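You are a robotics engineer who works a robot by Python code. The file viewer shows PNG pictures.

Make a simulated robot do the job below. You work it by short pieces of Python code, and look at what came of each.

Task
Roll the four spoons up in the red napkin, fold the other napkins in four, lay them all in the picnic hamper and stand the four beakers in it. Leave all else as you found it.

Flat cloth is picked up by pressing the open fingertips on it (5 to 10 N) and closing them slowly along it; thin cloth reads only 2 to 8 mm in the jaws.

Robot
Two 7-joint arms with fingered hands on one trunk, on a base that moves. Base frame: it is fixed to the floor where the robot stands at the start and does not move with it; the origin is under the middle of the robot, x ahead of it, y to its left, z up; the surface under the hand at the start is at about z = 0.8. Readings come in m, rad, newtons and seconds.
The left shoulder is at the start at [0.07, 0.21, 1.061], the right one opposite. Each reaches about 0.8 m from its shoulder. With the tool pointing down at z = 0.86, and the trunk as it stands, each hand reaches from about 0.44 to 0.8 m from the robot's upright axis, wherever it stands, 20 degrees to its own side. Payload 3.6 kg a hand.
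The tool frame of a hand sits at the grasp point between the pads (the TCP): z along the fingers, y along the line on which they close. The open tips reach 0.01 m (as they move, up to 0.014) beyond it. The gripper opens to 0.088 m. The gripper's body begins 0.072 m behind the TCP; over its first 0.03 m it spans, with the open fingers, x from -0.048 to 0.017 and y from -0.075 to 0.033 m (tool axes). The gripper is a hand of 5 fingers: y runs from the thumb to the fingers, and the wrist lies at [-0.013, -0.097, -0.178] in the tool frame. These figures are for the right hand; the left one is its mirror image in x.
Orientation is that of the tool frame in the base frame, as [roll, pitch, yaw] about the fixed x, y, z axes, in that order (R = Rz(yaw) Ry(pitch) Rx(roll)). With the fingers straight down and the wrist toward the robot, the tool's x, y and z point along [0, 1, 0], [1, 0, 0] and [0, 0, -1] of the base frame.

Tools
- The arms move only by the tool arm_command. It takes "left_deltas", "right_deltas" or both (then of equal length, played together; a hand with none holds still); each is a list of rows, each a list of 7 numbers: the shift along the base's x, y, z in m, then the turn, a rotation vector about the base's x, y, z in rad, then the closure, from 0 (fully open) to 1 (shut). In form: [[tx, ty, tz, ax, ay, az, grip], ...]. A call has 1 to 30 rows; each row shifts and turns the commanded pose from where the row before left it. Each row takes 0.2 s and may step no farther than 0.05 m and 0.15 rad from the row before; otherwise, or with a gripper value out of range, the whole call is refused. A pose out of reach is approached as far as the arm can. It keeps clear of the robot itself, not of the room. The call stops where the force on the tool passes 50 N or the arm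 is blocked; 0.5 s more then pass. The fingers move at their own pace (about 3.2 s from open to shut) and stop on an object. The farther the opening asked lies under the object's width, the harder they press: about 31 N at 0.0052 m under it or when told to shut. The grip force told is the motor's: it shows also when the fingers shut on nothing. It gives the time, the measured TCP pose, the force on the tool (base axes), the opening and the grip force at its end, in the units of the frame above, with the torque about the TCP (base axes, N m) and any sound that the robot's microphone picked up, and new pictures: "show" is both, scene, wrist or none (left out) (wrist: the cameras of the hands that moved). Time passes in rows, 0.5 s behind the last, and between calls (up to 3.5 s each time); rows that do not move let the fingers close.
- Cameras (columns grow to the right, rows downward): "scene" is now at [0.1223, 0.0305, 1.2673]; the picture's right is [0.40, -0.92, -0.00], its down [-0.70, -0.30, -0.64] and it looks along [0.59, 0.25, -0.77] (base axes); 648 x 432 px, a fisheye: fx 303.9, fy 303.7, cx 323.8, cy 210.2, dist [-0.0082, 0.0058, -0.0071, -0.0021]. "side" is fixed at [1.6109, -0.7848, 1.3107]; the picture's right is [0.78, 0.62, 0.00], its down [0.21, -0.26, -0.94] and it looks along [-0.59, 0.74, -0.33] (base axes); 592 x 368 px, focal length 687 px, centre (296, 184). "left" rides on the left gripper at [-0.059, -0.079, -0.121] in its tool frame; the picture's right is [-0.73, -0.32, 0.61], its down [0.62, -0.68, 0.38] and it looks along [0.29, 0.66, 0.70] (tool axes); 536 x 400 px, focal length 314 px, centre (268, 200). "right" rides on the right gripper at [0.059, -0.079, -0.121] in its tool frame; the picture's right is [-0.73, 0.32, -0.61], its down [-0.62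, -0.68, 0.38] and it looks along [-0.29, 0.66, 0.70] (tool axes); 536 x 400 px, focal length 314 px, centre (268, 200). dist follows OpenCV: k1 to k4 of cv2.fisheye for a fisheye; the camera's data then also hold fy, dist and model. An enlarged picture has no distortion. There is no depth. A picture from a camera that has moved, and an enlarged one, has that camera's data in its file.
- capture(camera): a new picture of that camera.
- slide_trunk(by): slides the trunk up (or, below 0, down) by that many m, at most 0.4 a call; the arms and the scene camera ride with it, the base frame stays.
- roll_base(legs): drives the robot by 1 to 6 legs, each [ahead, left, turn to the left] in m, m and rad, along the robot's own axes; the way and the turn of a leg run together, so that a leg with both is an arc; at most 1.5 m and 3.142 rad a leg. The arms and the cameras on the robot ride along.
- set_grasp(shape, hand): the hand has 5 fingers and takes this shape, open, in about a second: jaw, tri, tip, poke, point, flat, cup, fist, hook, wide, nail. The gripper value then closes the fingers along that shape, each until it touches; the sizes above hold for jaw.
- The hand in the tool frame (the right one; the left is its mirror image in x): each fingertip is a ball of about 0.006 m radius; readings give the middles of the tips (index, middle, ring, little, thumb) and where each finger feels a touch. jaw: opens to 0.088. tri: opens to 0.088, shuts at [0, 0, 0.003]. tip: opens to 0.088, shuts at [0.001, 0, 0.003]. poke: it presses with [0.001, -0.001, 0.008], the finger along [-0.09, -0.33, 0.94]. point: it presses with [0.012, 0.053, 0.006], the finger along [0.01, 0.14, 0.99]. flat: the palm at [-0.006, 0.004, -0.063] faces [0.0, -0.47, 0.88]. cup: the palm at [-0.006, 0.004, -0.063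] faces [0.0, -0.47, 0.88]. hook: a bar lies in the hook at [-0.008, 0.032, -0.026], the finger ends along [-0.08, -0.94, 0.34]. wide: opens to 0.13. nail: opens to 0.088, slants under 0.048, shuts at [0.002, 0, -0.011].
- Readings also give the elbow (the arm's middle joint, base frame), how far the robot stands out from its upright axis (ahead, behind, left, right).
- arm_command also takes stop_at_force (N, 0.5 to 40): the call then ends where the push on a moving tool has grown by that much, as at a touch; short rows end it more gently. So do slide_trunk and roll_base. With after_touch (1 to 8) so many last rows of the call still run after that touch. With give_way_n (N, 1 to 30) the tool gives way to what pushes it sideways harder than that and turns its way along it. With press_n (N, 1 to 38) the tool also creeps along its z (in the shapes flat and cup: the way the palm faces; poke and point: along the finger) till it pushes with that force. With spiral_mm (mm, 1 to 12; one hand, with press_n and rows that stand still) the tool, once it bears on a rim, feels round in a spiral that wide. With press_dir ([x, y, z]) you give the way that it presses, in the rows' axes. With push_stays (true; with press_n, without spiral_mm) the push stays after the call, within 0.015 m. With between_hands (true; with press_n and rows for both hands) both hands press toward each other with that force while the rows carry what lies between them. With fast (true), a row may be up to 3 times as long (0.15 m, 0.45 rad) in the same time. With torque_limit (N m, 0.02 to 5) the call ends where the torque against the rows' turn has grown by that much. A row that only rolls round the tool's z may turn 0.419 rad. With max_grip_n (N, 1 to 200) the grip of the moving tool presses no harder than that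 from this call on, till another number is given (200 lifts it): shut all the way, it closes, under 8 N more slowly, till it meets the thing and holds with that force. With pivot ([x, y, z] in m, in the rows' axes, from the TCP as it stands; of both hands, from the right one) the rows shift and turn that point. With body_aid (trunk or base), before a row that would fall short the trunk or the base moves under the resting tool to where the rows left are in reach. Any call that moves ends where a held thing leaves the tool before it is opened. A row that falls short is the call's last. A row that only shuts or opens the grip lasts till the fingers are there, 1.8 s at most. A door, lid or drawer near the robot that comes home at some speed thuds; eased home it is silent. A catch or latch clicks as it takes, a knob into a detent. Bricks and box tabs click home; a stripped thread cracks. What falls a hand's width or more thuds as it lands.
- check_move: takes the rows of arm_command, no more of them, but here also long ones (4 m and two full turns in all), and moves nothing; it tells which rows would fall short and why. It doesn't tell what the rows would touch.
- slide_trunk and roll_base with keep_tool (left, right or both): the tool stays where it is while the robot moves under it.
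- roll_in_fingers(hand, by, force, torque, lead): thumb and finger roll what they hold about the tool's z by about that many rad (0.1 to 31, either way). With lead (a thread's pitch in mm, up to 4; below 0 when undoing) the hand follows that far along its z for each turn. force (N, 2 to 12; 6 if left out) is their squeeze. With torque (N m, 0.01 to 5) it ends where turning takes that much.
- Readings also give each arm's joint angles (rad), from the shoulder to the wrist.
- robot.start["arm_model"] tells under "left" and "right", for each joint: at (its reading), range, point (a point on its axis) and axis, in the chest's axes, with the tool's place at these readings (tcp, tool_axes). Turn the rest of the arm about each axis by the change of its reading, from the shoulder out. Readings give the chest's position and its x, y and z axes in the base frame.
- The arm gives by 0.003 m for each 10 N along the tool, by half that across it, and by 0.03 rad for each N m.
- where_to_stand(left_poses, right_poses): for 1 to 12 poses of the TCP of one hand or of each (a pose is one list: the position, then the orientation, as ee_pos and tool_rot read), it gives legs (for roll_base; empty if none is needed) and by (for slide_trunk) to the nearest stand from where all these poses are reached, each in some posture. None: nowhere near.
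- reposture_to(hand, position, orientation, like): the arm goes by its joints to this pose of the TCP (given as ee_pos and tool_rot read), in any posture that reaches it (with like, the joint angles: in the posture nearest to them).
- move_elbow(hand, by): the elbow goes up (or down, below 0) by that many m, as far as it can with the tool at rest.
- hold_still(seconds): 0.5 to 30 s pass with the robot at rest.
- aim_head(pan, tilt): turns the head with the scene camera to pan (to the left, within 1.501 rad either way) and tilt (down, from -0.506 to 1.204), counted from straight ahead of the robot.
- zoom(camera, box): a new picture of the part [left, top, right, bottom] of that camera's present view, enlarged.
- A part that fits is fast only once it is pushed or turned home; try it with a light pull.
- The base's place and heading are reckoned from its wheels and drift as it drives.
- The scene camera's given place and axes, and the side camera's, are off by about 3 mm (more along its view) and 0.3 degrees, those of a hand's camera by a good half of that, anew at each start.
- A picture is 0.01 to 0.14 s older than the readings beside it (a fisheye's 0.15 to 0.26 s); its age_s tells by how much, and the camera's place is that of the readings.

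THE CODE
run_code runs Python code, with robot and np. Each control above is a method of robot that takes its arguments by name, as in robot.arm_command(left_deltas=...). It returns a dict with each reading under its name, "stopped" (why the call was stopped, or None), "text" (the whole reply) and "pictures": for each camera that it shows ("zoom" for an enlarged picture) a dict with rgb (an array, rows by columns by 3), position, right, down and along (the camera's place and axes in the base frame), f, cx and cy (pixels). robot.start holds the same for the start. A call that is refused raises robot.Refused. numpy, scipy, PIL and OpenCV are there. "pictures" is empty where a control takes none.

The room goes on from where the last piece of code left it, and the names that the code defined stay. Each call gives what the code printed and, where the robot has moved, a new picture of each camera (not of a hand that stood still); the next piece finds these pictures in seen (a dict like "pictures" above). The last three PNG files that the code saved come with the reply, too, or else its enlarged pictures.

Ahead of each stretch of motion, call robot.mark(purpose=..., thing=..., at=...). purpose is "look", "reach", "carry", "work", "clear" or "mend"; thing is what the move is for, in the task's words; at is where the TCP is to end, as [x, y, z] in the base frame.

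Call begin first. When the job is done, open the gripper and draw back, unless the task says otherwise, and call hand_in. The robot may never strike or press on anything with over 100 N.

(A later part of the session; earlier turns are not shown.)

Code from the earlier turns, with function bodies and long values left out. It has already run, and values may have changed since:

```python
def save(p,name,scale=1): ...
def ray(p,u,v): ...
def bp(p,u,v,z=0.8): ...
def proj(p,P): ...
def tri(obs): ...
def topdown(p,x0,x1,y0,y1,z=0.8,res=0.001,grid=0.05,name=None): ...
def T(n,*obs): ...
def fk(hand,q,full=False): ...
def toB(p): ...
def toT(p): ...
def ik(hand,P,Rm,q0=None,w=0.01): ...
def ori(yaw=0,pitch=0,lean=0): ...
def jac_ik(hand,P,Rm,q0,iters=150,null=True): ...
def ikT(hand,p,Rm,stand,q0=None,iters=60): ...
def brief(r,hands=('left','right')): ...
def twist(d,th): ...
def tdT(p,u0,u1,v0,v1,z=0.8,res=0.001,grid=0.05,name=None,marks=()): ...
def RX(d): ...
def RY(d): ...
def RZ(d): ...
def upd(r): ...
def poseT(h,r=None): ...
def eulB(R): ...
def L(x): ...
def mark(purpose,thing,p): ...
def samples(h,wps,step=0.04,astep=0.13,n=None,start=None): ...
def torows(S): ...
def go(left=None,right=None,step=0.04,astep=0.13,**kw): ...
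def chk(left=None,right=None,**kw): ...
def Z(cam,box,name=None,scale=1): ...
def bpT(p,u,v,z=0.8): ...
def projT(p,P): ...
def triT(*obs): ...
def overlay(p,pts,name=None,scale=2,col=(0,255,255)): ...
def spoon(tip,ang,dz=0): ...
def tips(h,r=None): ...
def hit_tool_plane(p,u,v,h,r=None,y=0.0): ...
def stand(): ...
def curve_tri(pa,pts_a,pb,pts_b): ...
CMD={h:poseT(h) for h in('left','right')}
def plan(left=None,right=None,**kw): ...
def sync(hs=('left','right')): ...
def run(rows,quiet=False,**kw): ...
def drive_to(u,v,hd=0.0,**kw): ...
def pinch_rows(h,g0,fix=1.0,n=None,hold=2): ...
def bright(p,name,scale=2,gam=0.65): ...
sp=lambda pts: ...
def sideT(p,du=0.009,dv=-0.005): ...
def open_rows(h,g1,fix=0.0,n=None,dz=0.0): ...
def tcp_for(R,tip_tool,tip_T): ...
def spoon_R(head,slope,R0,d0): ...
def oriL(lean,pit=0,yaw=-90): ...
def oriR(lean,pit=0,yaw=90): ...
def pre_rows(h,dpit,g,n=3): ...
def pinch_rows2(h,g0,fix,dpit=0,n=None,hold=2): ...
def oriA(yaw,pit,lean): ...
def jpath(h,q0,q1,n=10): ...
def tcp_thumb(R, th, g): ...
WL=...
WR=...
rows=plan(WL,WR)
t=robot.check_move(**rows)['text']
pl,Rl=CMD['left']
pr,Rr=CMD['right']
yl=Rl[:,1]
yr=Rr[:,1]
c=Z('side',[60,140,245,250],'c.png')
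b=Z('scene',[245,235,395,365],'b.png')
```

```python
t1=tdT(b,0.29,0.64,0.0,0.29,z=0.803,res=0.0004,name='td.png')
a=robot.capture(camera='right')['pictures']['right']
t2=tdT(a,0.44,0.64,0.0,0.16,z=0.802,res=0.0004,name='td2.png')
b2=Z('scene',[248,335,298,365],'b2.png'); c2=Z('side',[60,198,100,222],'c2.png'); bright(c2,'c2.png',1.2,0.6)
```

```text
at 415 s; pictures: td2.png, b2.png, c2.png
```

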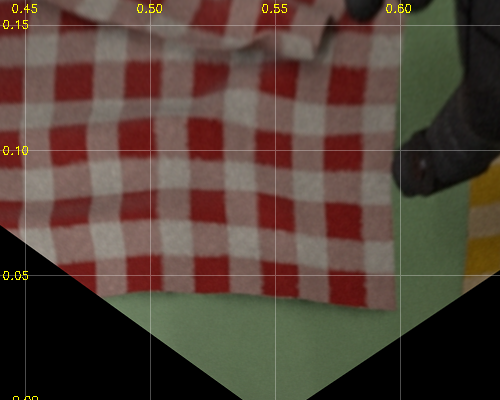

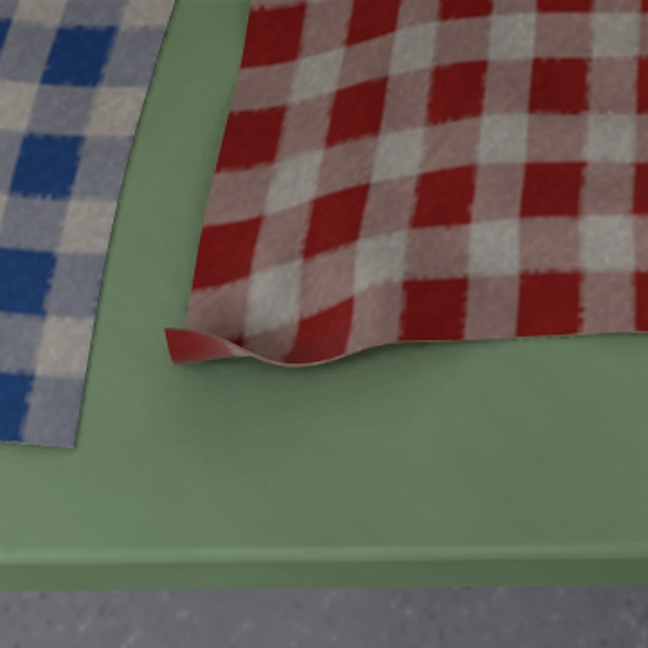

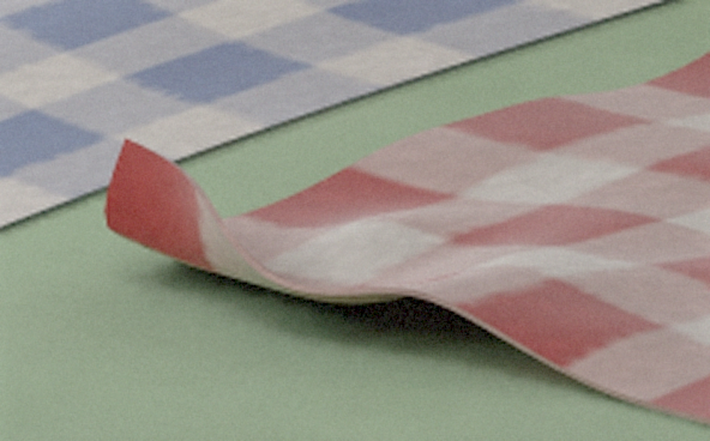

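```python
c2s=sideT(c2)
print('corner top',triT((b2,165,328),(c2s,127/1.2,140/1.2)),'corner bend',triT((b2,173,364),(c2s,106/1.2,226/1.2)))
print('edge1',triT((b2,215,337),(c2s,195/1.2,185/1.2)),'edge3',triT((b2,350,353),(c2s,485/1.2,325/1.2)))
t1=tdT(b,0.29,0.64,0.0,0.29,z=0.803,res=0.0004,name='td.png')
```

```text
corner top (array([0.3264, 0.0373, 0.8155]), array([0.0017, 0.0017])) corner bend (array([0.3278, 0.0321, 0.8072]), array([0.0018, 0.0018]))
edge1 (array([0.3381, 0.0364, 0.8128]), array([0.002, 0.002])) edge3 (array([0.3711, 0.041 , 0.8003]), array([0.007, 0.007]))
at 415 s; pictures: td.png
```

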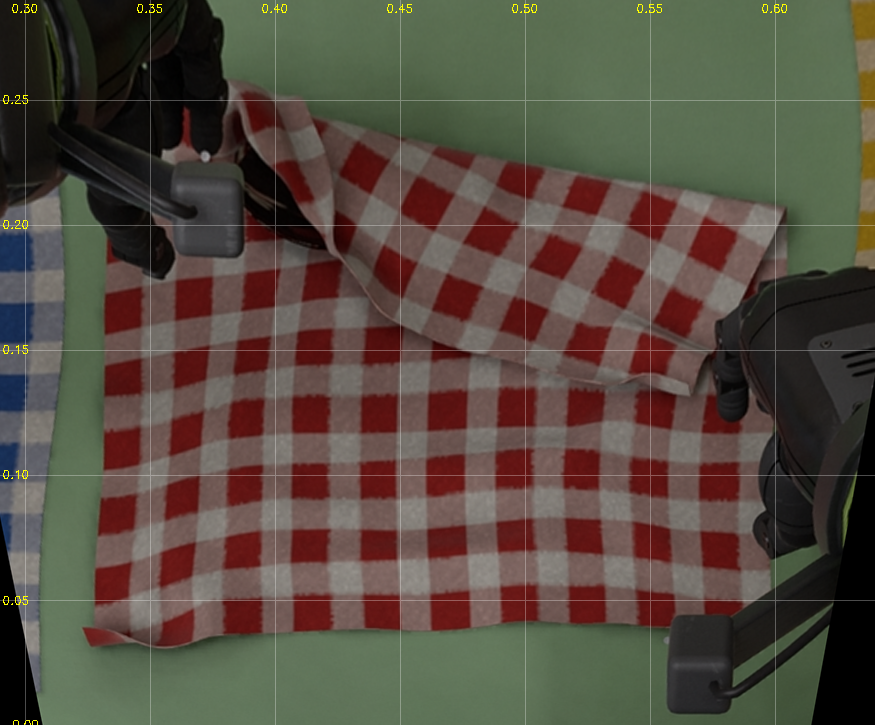

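```python
a2=Z('right',[150,130,300,260],'a2.png'); bright(a2,'a2.png',1.6,0.7)
c2=Z('side',[165,192,235,232],'c2.png'); bright(c2,'c2.png',1.6,0.6)
b2=Z('scene',[325,278,385,322],'b2.png'); bright(b2,'b2.png',1.3,0.7)
```

```text
at 415 s; pictures: a2.png, c2.png, b2.png
```

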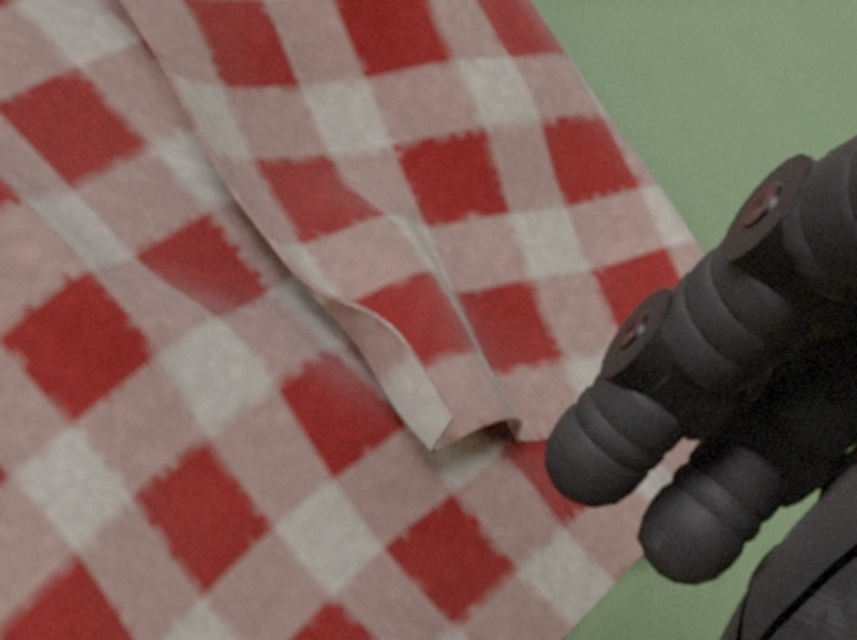

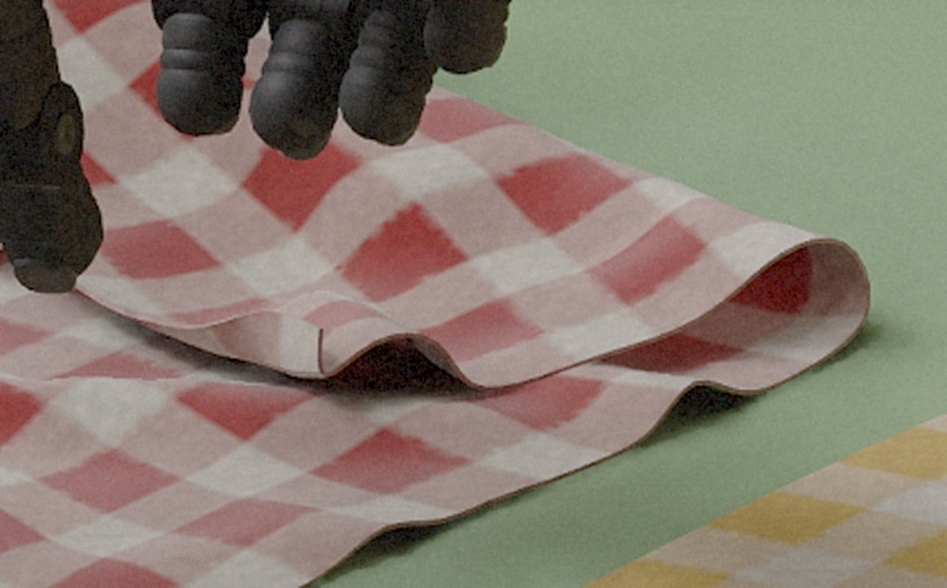

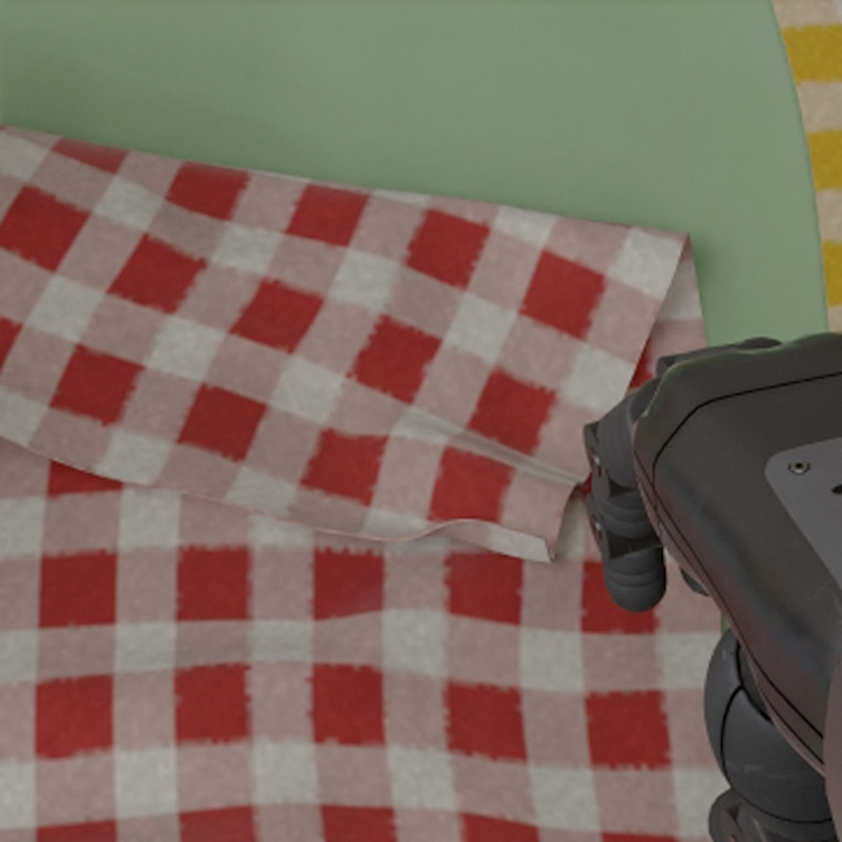

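```python
RR=oriA(8,24,2)
A=tcp_thumb(RR,[0.555,0.120,0.8098],0.62); B=tcp_thumb(RR,[0.563,0.159,0.8105],0.62)
PLc=np.array([0.338,0.039,0.8125]); RLc=ori(-16,6)
WR=[(A+[0.002,-0.004,0.015],RR,0.62,5),(A,RR,0.62,3),(B,RR,0.62,7),(B+[0,-0.008,0.03],oriA(14,18,2),0.62,3)]
WL=[(PLc+[0.006,0.03,0.05],ori(-15,3),0.62,9),(PLc+[0,0,0.028],RLc,0.62,9)]
rows=plan(WL,WR); t=robot.check_move(**rows)['text']; print(t.split('\n')[0])
if t.startswith('every'):
    mark('work','red napkin',B)
    r=run(rows)
    c=Z('side',[60,140,245,250],'c.png'); bright(c,'c.png',1.6,0.6)
    b=Z('scene',[245,235,395,365],'b.png'); bright(b,'b.png',1.4,0.7)
    l2=Z('left',[220,180,420,400],'l2.png'); bright(l2,'l2.png',1.4,0.7)
```

```text
every row is in reach
t 419.5 stopped None base [0.6412, -0.3932, 1.667] chest z 1.2125
  left T [0.3375 0.0382 0.8414] F [0.7, 0.1, 0.9] w 0.0335 g 0.0 q [1.075, 0.974, -2.059, 2.466, -0.124, -1.272, 1.648] elb [ 0.02 -0.05  1.11]
  right T [0.5597 0.1715 0.8525] F [-0.8, -0.3, -1.4] w 0.0324 g 0.1 q [0.939, 0.833, -1.681, 2.14, -0.117, -1.087, 1.562] elb [ 0.89 -0.03  1.08]
  > left joints allow a turn about the tool's z of: [1.047, 0.0]
  > right joints allow a turn about the tool's z of: [0.349, -5.76]
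at 419 s; pictures: scene, right, left, side, c.png, b.png, l2.png
```

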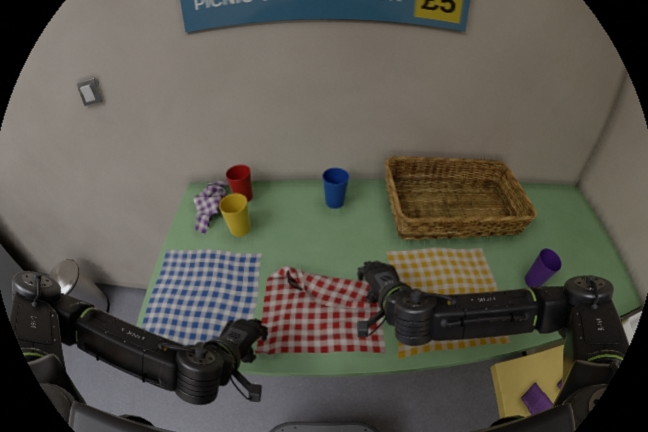

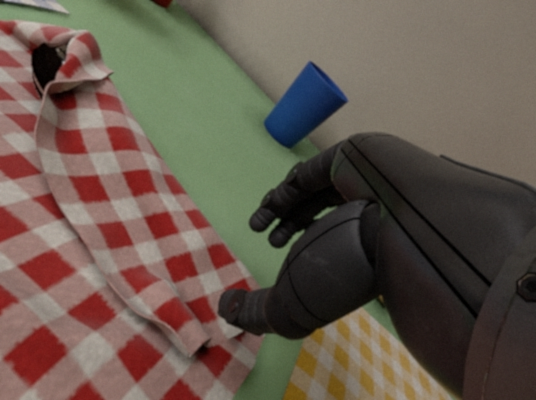

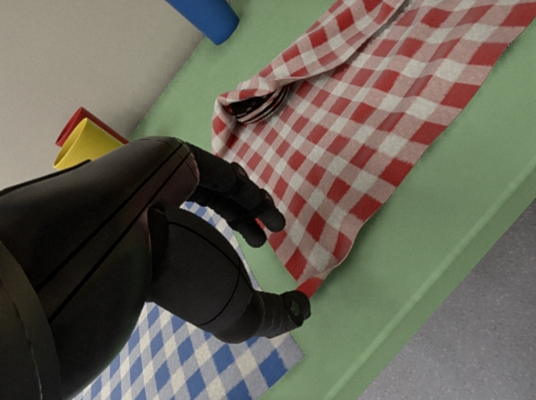

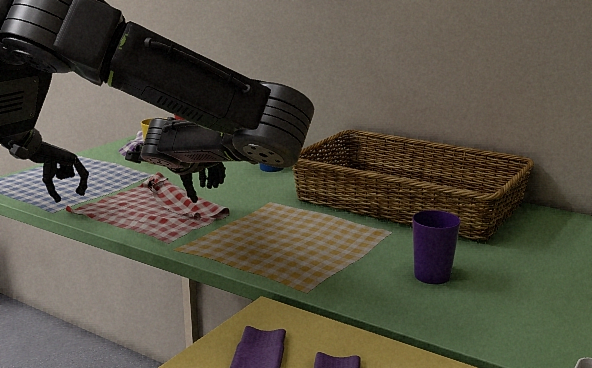

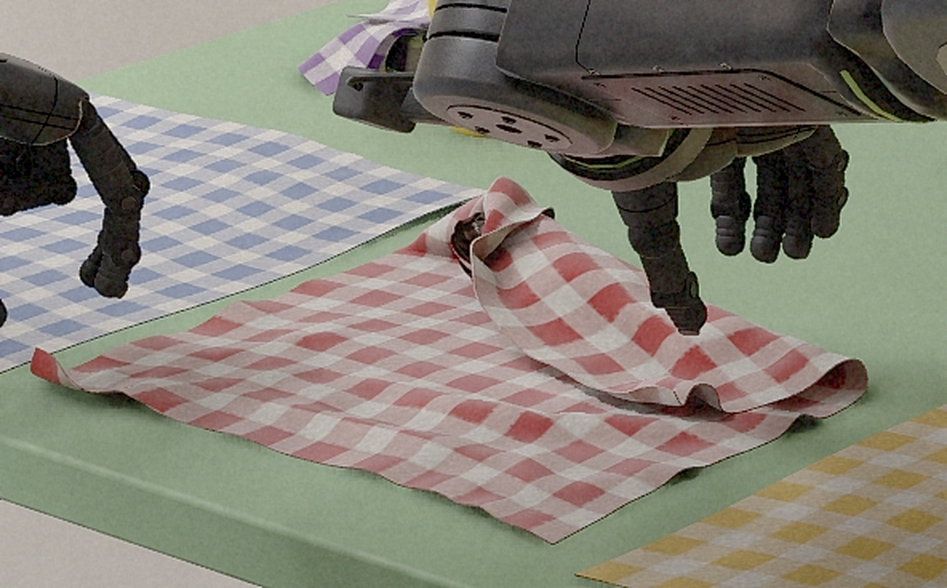

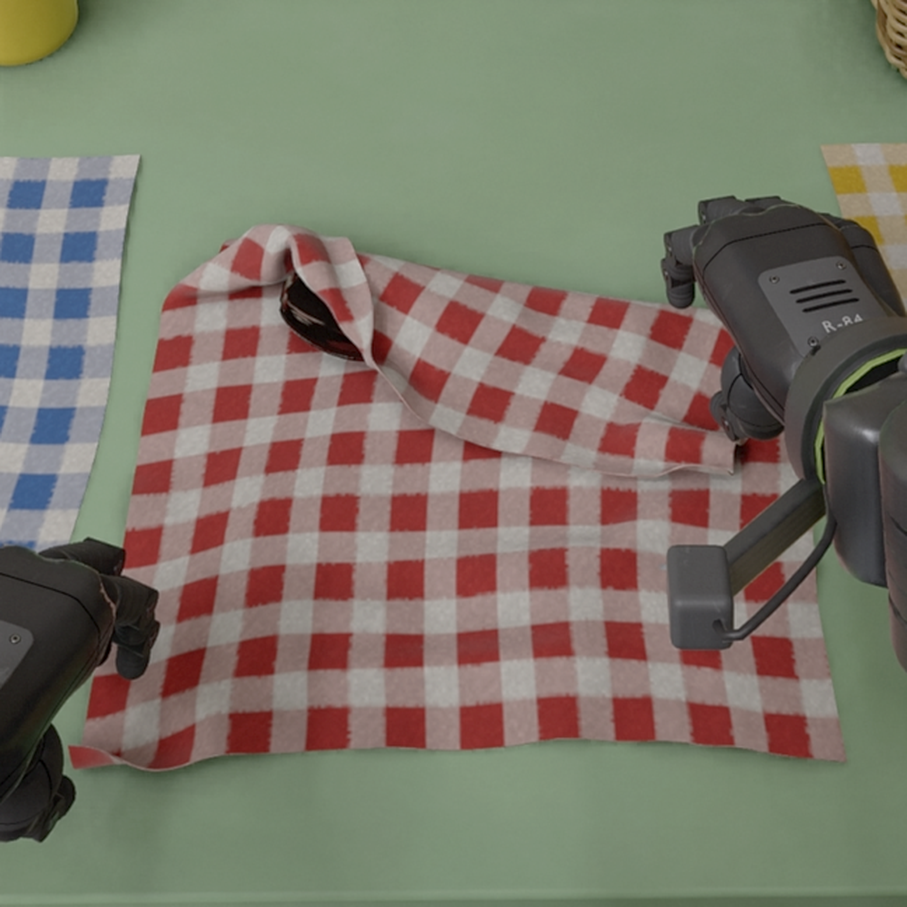

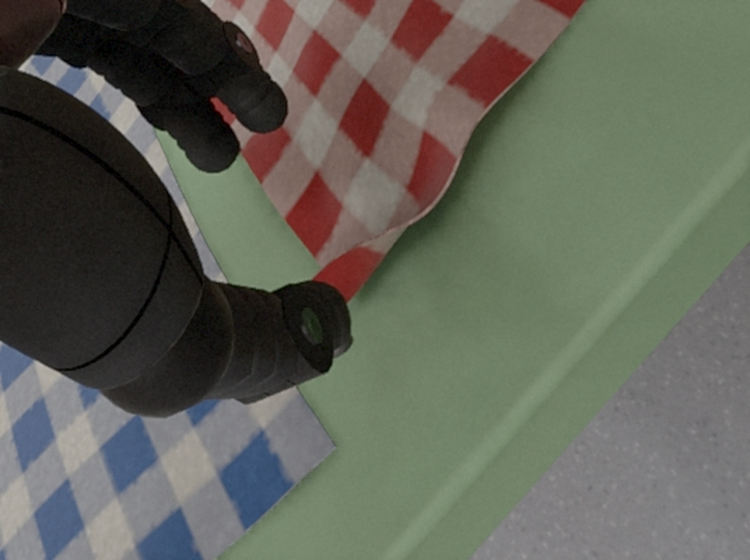

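```python
RLc=ori(-16,9); PL0=np.array([0.342,0.041,0.8128]); PL1=np.array([0.343,0.046,0.8112])
PR=np.array([0.549,0.0535,0.8082]); RR=oriR(3,1.0,84.5)
WL=[(PL0+[0,0,0.012],RLc,0.62,6),(PL0,RLc,0.62,3),(PL1,RLc,1.0,7),(None,None,1.0,3)]
WR=[(PR+[0.012,0.04,0.045],oriR(5,8,55),0.35,7),(PR+[0,0,0.022],RR,0.17,6),(PR+[0,0,0.008],RR,0.17,2),(PR,RR,0.17,4)]
rows=plan(WL,WR); t=robot.check_move(**rows)['text']; print(t.split('\n')[0])
if t.startswith('every'):
    mark('reach','red napkin',PR)
    r=run(rows,max_grip_n=9)
    print(tips('right'))
    l2=Z('left',[220,180,420,400],'l2.png'); bright(l2,'l2.png',1.4,0.7)
```

```text
every row is in reach
t 423.9 stopped None base [0.6412, -0.3932, 1.667] chest z 1.2127
  left T [0.3429 0.0452 0.8127] F [1.4, 0.0, 3.1] w 0.0 g 8.6 q [0.99, 0.929, -2.065, 2.358, -0.267, -1.239, 1.712] elb [ 0.03 -0.05  1.09]
  right T [0.548  0.0541 0.8096] F [-0.5, 0.5, 2.0] w 0.0737 g 0.1 q [1.553, 0.698, -2.417, 2.098, 0.508, -0.244, 0.585] elb [0.86 0.03 1.19]
  > left joints allow a turn about the tool's z of: [1.222, -0.175]
  > right joints allow a turn about the tool's z of: [1.222, -0.175]
[[0.5053 0.053  0.8064]
 [0.5051 0.0686 0.8073]
 [0.5087 0.0821 0.8122]
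 [0.5093 0.0928 0.8257]
 [0.5907 0.0514 0.8064]]
at 424 s; pictures: scene, right, left, side, l2.png
```

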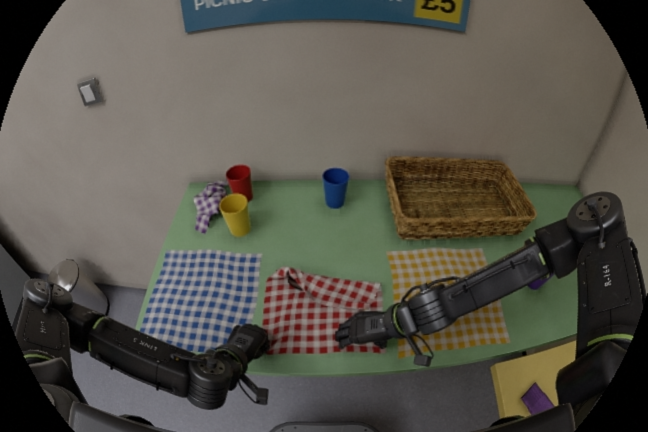

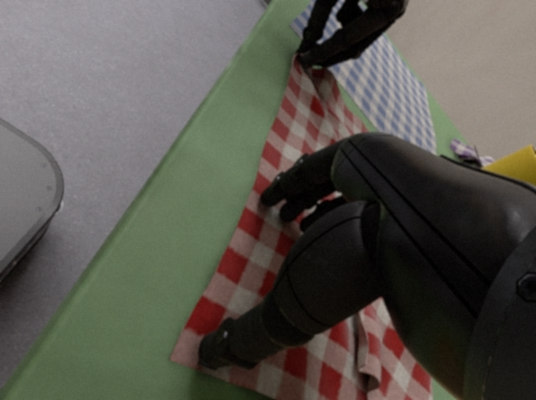

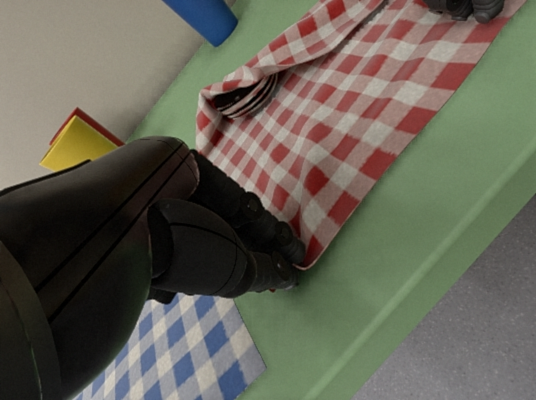

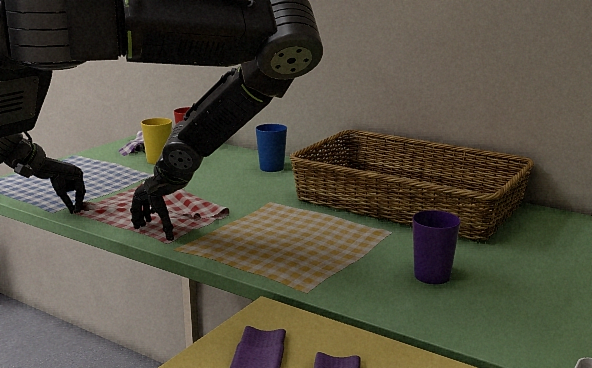

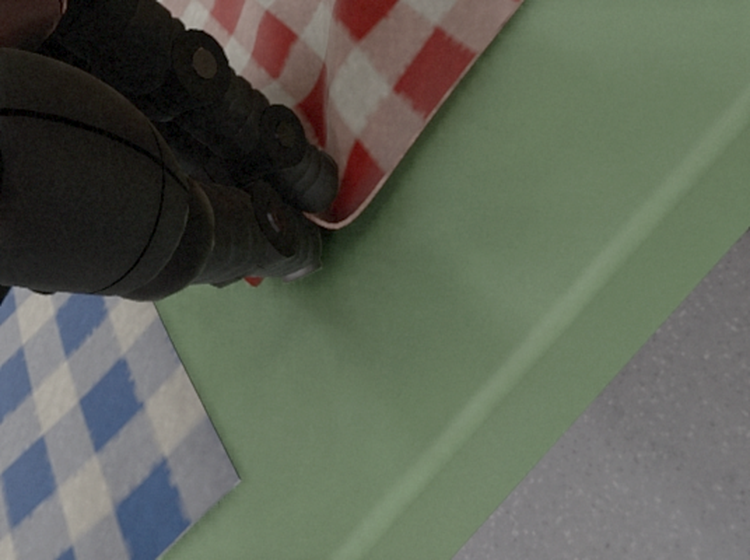

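```python
mark('reach','red napkin',[0.512,0.056,0.809])
r=run({'right_deltas':[[0,0,0,0,0,0,0.17]]*3+pinch_rows2('right',0.17,1,3)},press_n=8,press_dir=[0,0,-1],max_grip_n=9)
c=Z('side',[60,170,220,260],'c.png'); bright(c,'c.png',1.5,0.6)
a2=Z('right',[170,180,370,400],'a2.png'); bright(a2,'a2.png',1.4,0.55)
```

```text
t 428.8 stopped None base [0.6412, -0.3932, 1.667] chest z 1.2127
  right T [0.5134 0.0578 0.8078] F [1.3, 0.1, 6.7] w 0.0132 g 9.3 q [1.454, 0.661, -2.306, 2.054, 0.483, -0.255, 0.606] elb [0.85 0.04 1.16]
  > right_touch: [-, -, -, -, [0.0033, -0.005, 0.0071]]
  > right joints allow a turn about the tool's z of: [1.222, -0.349]
at 429 s; pictures: scene, right, side, c.png, a2.png
```

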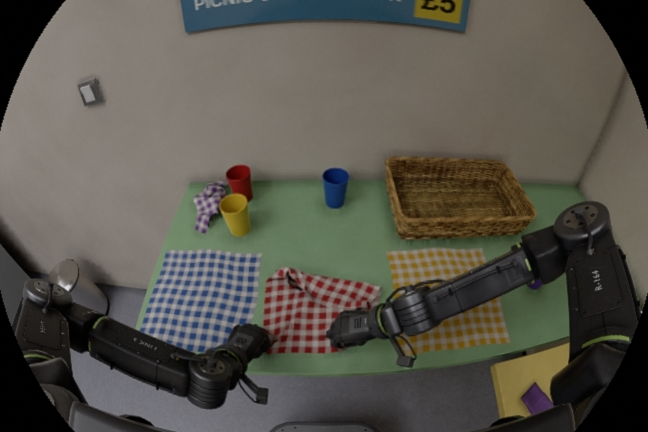

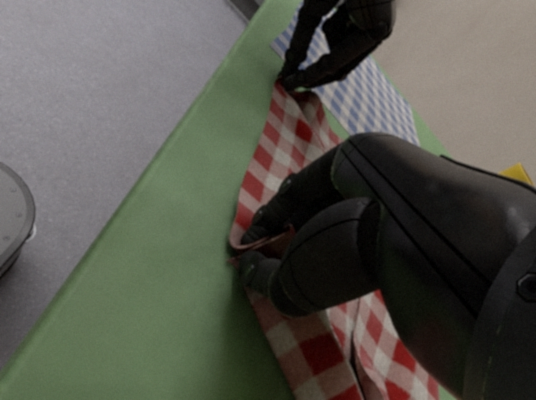

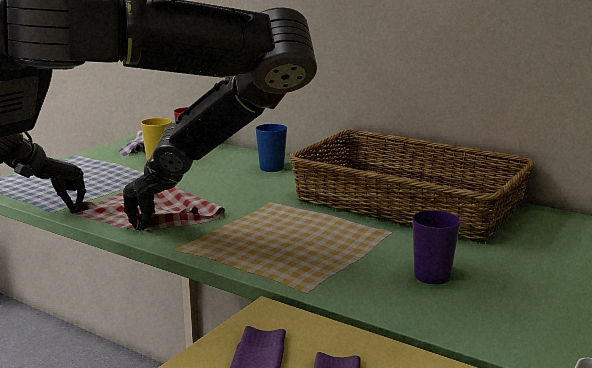

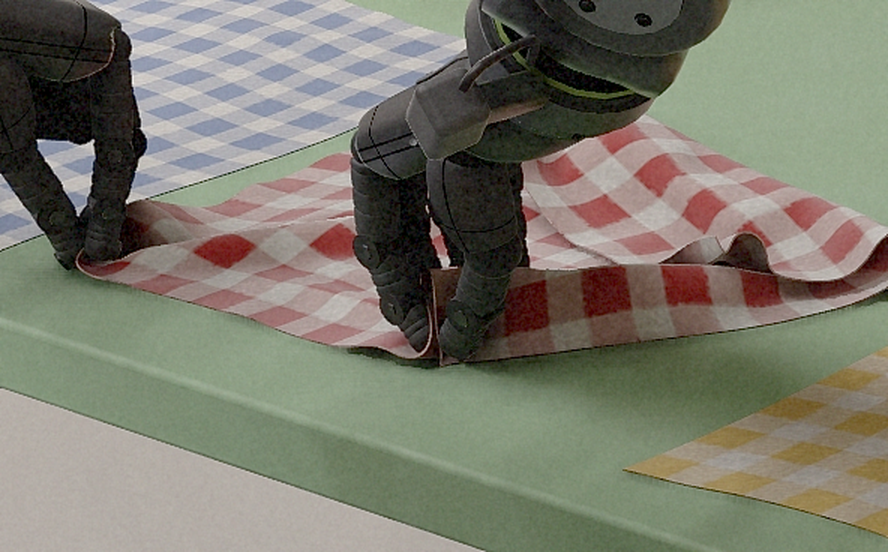

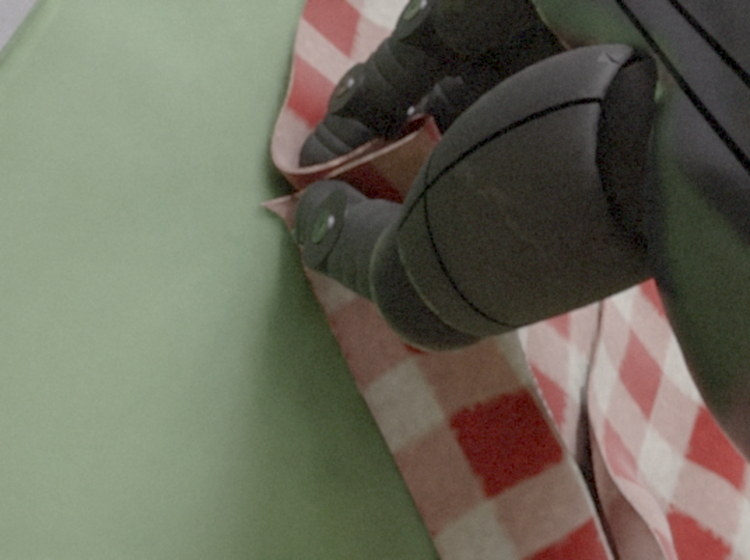

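```python
WL=[([0.351,0.060,0.85],ori(-15,5),1.0,3),([0.358,0.105,0.903],ori(-12,-3),1.0,4),([0.368,0.175,0.926],ori(-10,-14),1.0,4),([0.375,0.245,0.903],ori(-10,-26),1.0,4),([0.378,0.278,0.862],ori(-10,-33),1.0,3),([0.378,0.283,0.838],ori(-10,-35),1.0,3)]
WR=[([0.516,0.066,0.84],oriR(3,5,84),1.0,3),([0.521,0.10,0.879],oriR(-2,6,82),1.0,4),([0.527,0.155,0.895],oriR(-10,7,80),1.0,4),([0.532,0.208,0.876],oriR(-18,8,78),1.0,4),([0.535,0.236,0.851],oriR(-24,8,76),1.0,3),([0.535,0.243,0.831],oriR(-27,8,76),1.0,3)]
rows=plan(WL,WR); t=robot.check_move(**rows)['text']; print(t.split('\n')[0])
if t.startswith('every'):
    mark('work','red napkin',WL[-1][0])
    r=run(rows)
    b=Z('scene',[240,215,400,345],'b.png',1.3)
    c=Z('side',[110,130,250,230],'c.png'); bright(c,'c.png',1.5,0.7)
```

```text
every row is in reach
t 435.4 stopped None base [0.6412, -0.3932, 1.667] chest z 1.2125
  left T [0.3783 0.2832 0.838 ] F [-0.6, -1.3, -0.5] w 0.0 g 8.9 q [1.309, 0.257, -1.693, 0.946, 1.449, -1.234, 0.55] elb [0.21 0.08 1.13]
  right T [0.5348 0.2433 0.8274] F [0.5, 1.1, -1.4] w 0.0054 g 9.0 q [1.401, 0.312, -2.208, 0.887, -0.248, 0.963, 1.915] elb [0.75 0.08 1.14]
  > left joints allow a turn about the tool's z of: [0.698, -0.873]
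  > right joints allow a turn about the tool's z of: [0.698, -0.175]
at 435 s; pictures: scene, right, left, side, b.png, c.png
```

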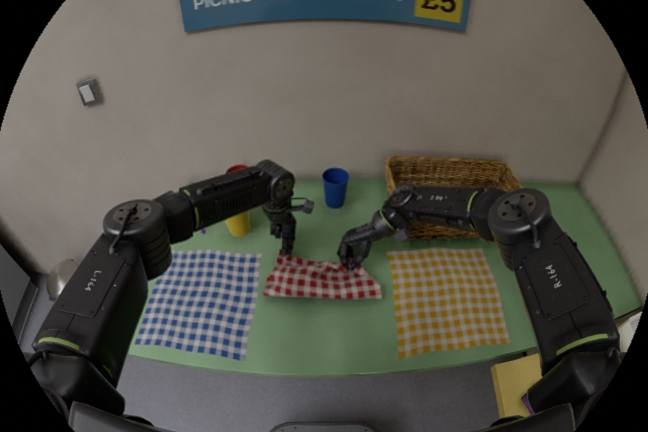

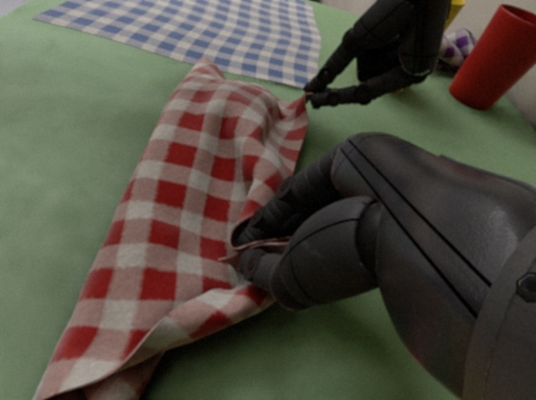

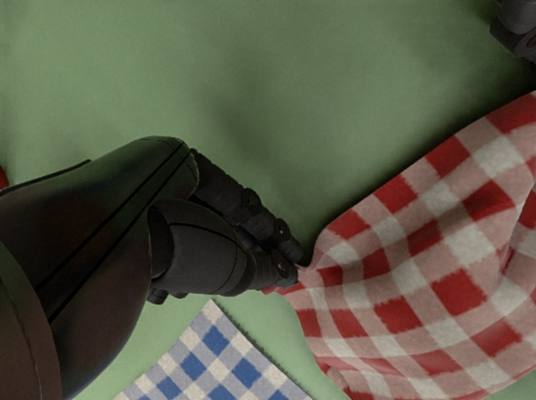

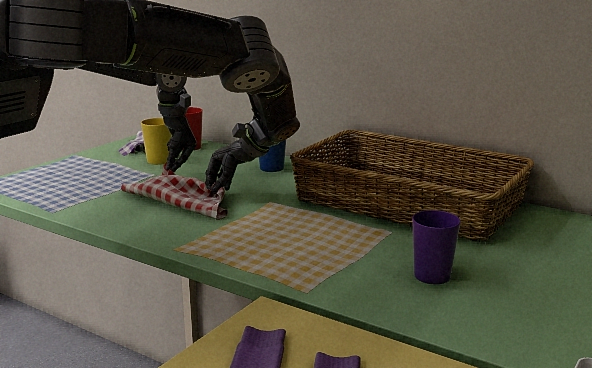

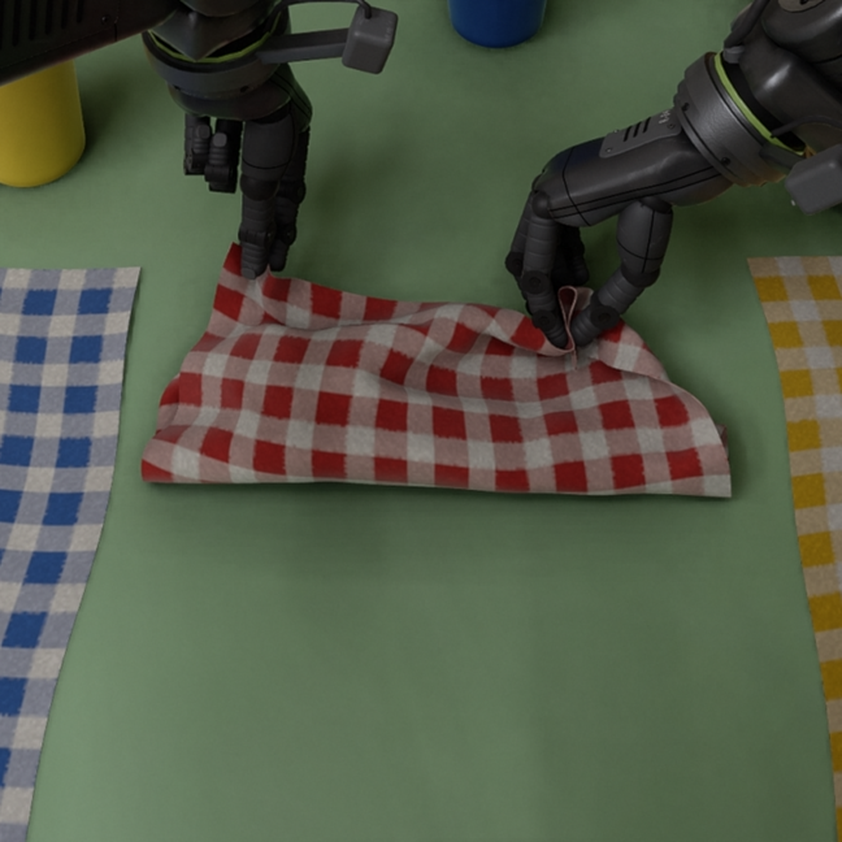

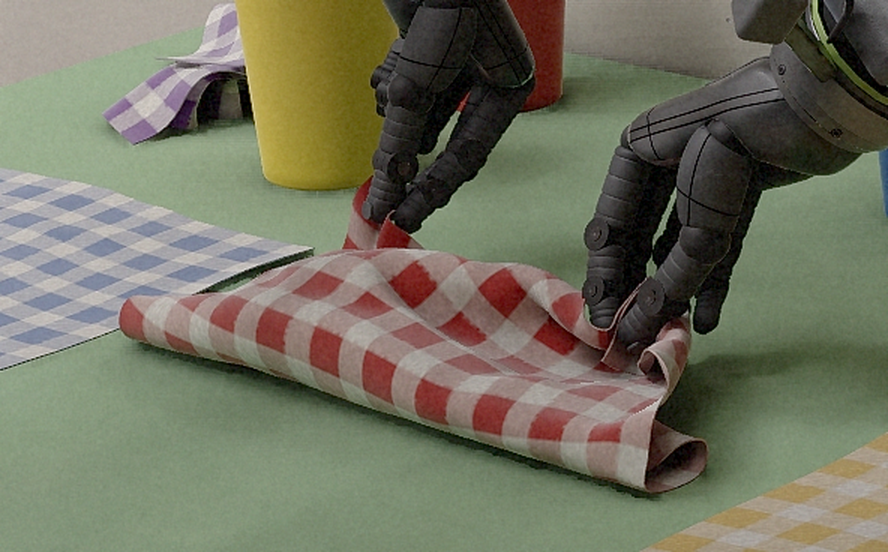

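```python
for h in ('left','right'):
    print(h, poseT(h)[0].round(3), tips(h).round(3) if hasattr(tips(h),'round') else tips(h))
print(stand())
Z('scene',[240,215,400,345],'a.png',1)
Z('side',[110,130,250,230],'b.png',1)
```

```text
left [0.378 0.283 0.838] [[0.386 0.281 0.835]
 [0.372 0.28  0.835]
 [0.363 0.315 0.885]
 [0.353 0.319 0.889]
 [0.377 0.275 0.838]]
right [0.535 0.243 0.827] [[0.526 0.239 0.827]
 [0.529 0.253 0.821]
 [0.536 0.263 0.816]
 [0.539 0.281 0.821]
 [0.537 0.243 0.828]]
(np.float64(0.4690315960088846), np.float64(-0.2824846932939172), np.float64(0.24085273310465993), np.float64(1.2125))
at 435 s; pictures: a.png, b.png
```

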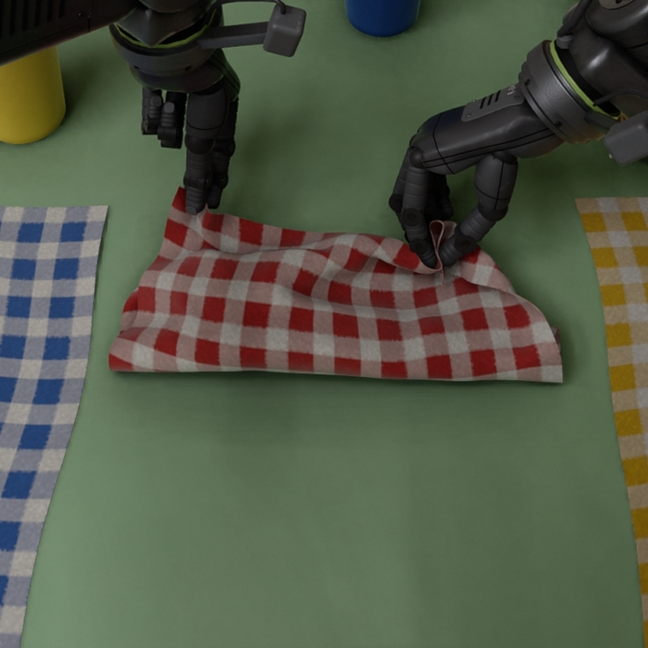

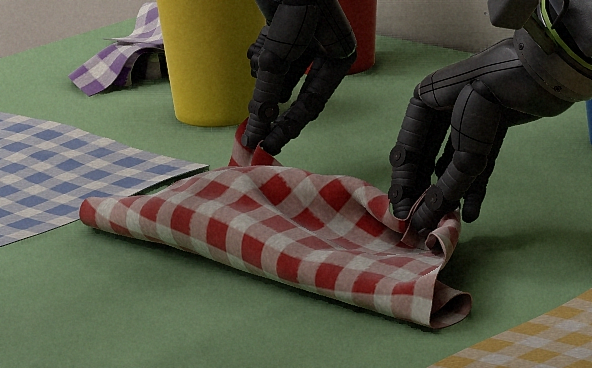

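```python
mark('work','red napkin',[0.376,0.292,0.826])
rows=plan([([0.376,0.293,0.826],None,None,4)],[([0.540,0.255,0.826],None,None,4)])
print(robot.check_move(**rows)['text'][:200])
r=run(rows,max_grip_n=9)
Z('scene',[240,215,400,345],'a.png',1)
Z('side',[110,130,250,230],'b.png',1)
```

```text
every row is in reach
left fingertips at the last pose, as now bent (base frame): [[0.501, 0.173, 0.823], [0.487, 0.172, 0.824], [0.475, 0.205, 0.874], [0.465, 0.208, 0.877], [0.493, 0.168, 0.827]]
ri
t 437.1 stopped None base [0.6412, -0.3932, 1.667] chest z 1.2125
  left T [0.3763 0.2929 0.8261] F [0.5, -1.5, -0.6] w 0.0 g 9.9 q [1.285, 0.208, -1.684, 0.827, 1.454, -1.216, 0.48] elb [0.22 0.07 1.12]
  right T [0.5397 0.2552 0.8226] F [0.8, 0.9, -1.3] w 0.0054 g 8.8 q [1.36, 0.269, -2.194, 0.749, -0.239, 1.04, 1.888] elb [0.74 0.08 1.13]
  > left joints allow a turn about the tool's z of: [0.524, -0.698]
  > right joints allow a turn about the tool's z of: [0.698, -0.175]
at 437 s; pictures: scene, right, left, side, a.png, b.png
```

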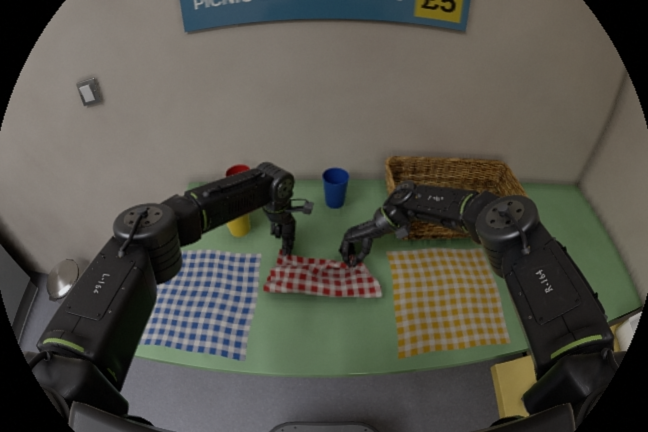

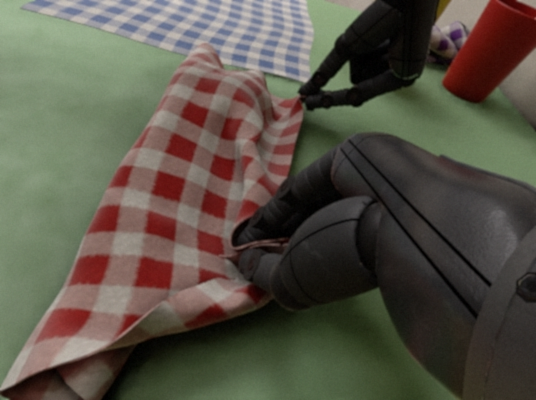

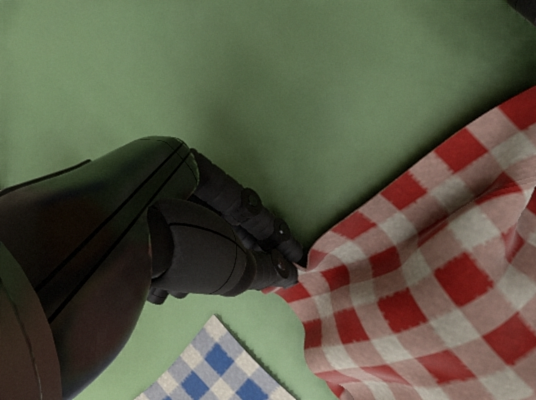

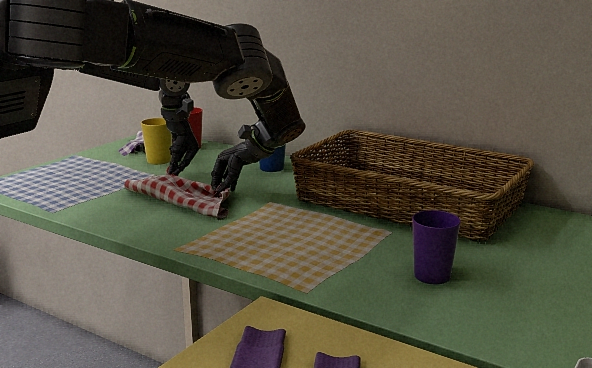

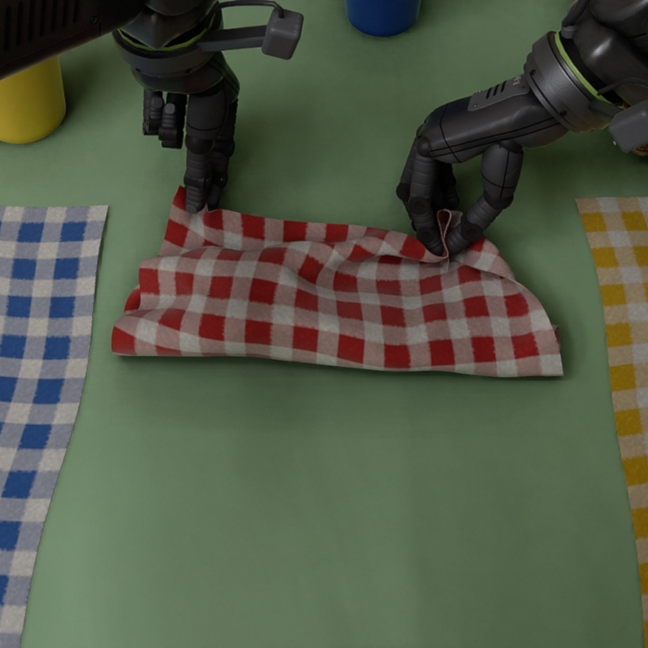

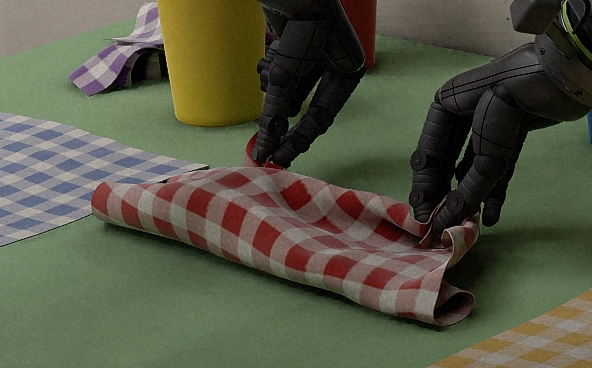

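```python
mark('clear','red napkin',[0.376,0.30,0.91])
rows=plan([(None,None,0.62,6),([0.376,0.300,0.86],None,0.55,3),([0.372,0.30,0.91],None,0.45,3)],
          [(None,None,0.62,6),([0.540,0.258,0.86],None,0.55,3),([0.545,0.258,0.91],None,0.45,3)])
print(robot.check_move(**rows)['text'][:100])
r=run(rows)
Z('scene',[240,215,400,345],'a.png',1)
Z('side',[110,130,250,230],'b.png',1)
```

```text
every row is in reach
left fingertips at the last pose, as now bent (base frame): [[0.496, 0.18, 0.9
t 441.8 stopped None base [0.6412, -0.3932, 1.667] chest z 1.2126
  left T [0.3714 0.2998 0.9105] F [-0.2, -1.0, -0.9] w 0.0475 g 0.0 q [1.513, 0.271, -1.84, 0.979, 1.663, -1.267, 0.529] elb [0.2  0.08 1.19]
  right T [0.5449 0.2583 0.9061] F [0.9, 1.2, -1.6] w 0.0475 g 0.0 q [1.58, 0.38, -2.215, 1.011, -0.262, 1.016, 2.019] elb [0.77 0.08 1.2 ]
  > left joints allow a turn about the tool's z of: [0.698, -0.698]
  > right joints allow a turn about the tool's z of: [0.698, -0.349]
at 442 s; pictures: scene, right, left, side, a.png, b.png
```

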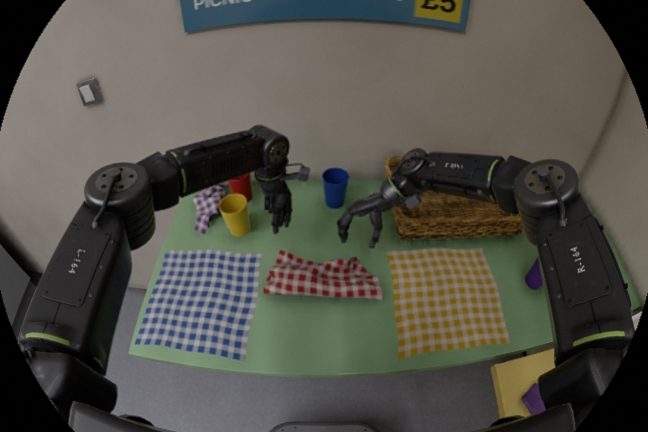

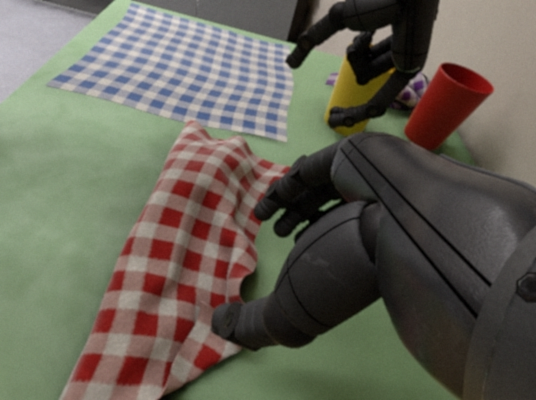

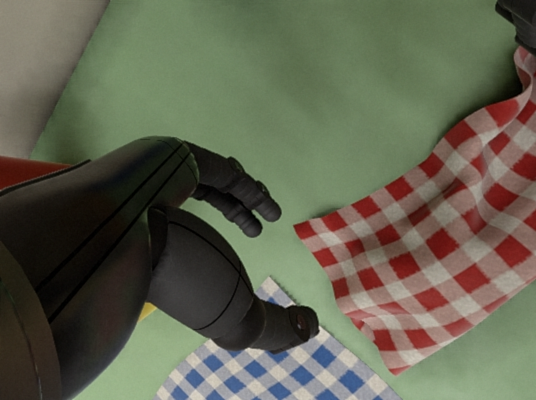

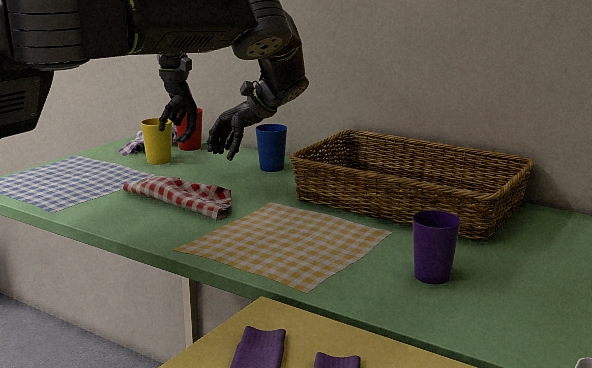

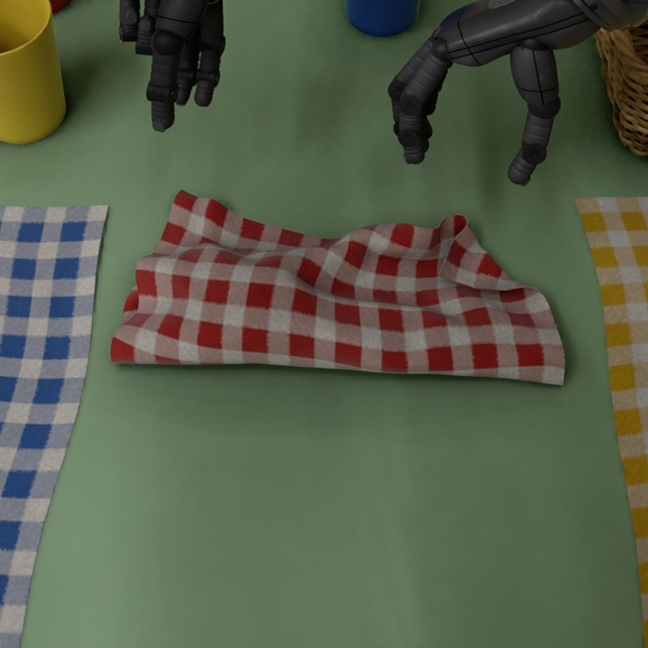

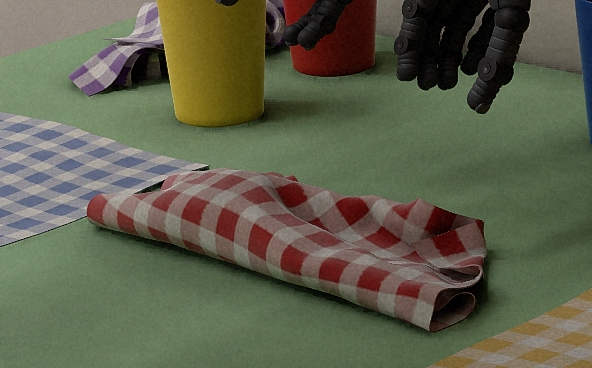

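```python
z=Z('side',[198,185,250,225]); bright(z,'a.png',1.5)
z2=Z('scene',[250,230,400,320]); tdT(z2,0.28,0.66,0.10,0.34,z=0.81,res=0.0005,grid=0.02,name='b.png')
z3=Z('side',[112,115,172,165]); bright(z3,'c.png',1.5)
```

```text
at 442 s; pictures: a.png, b.png, c.png
```

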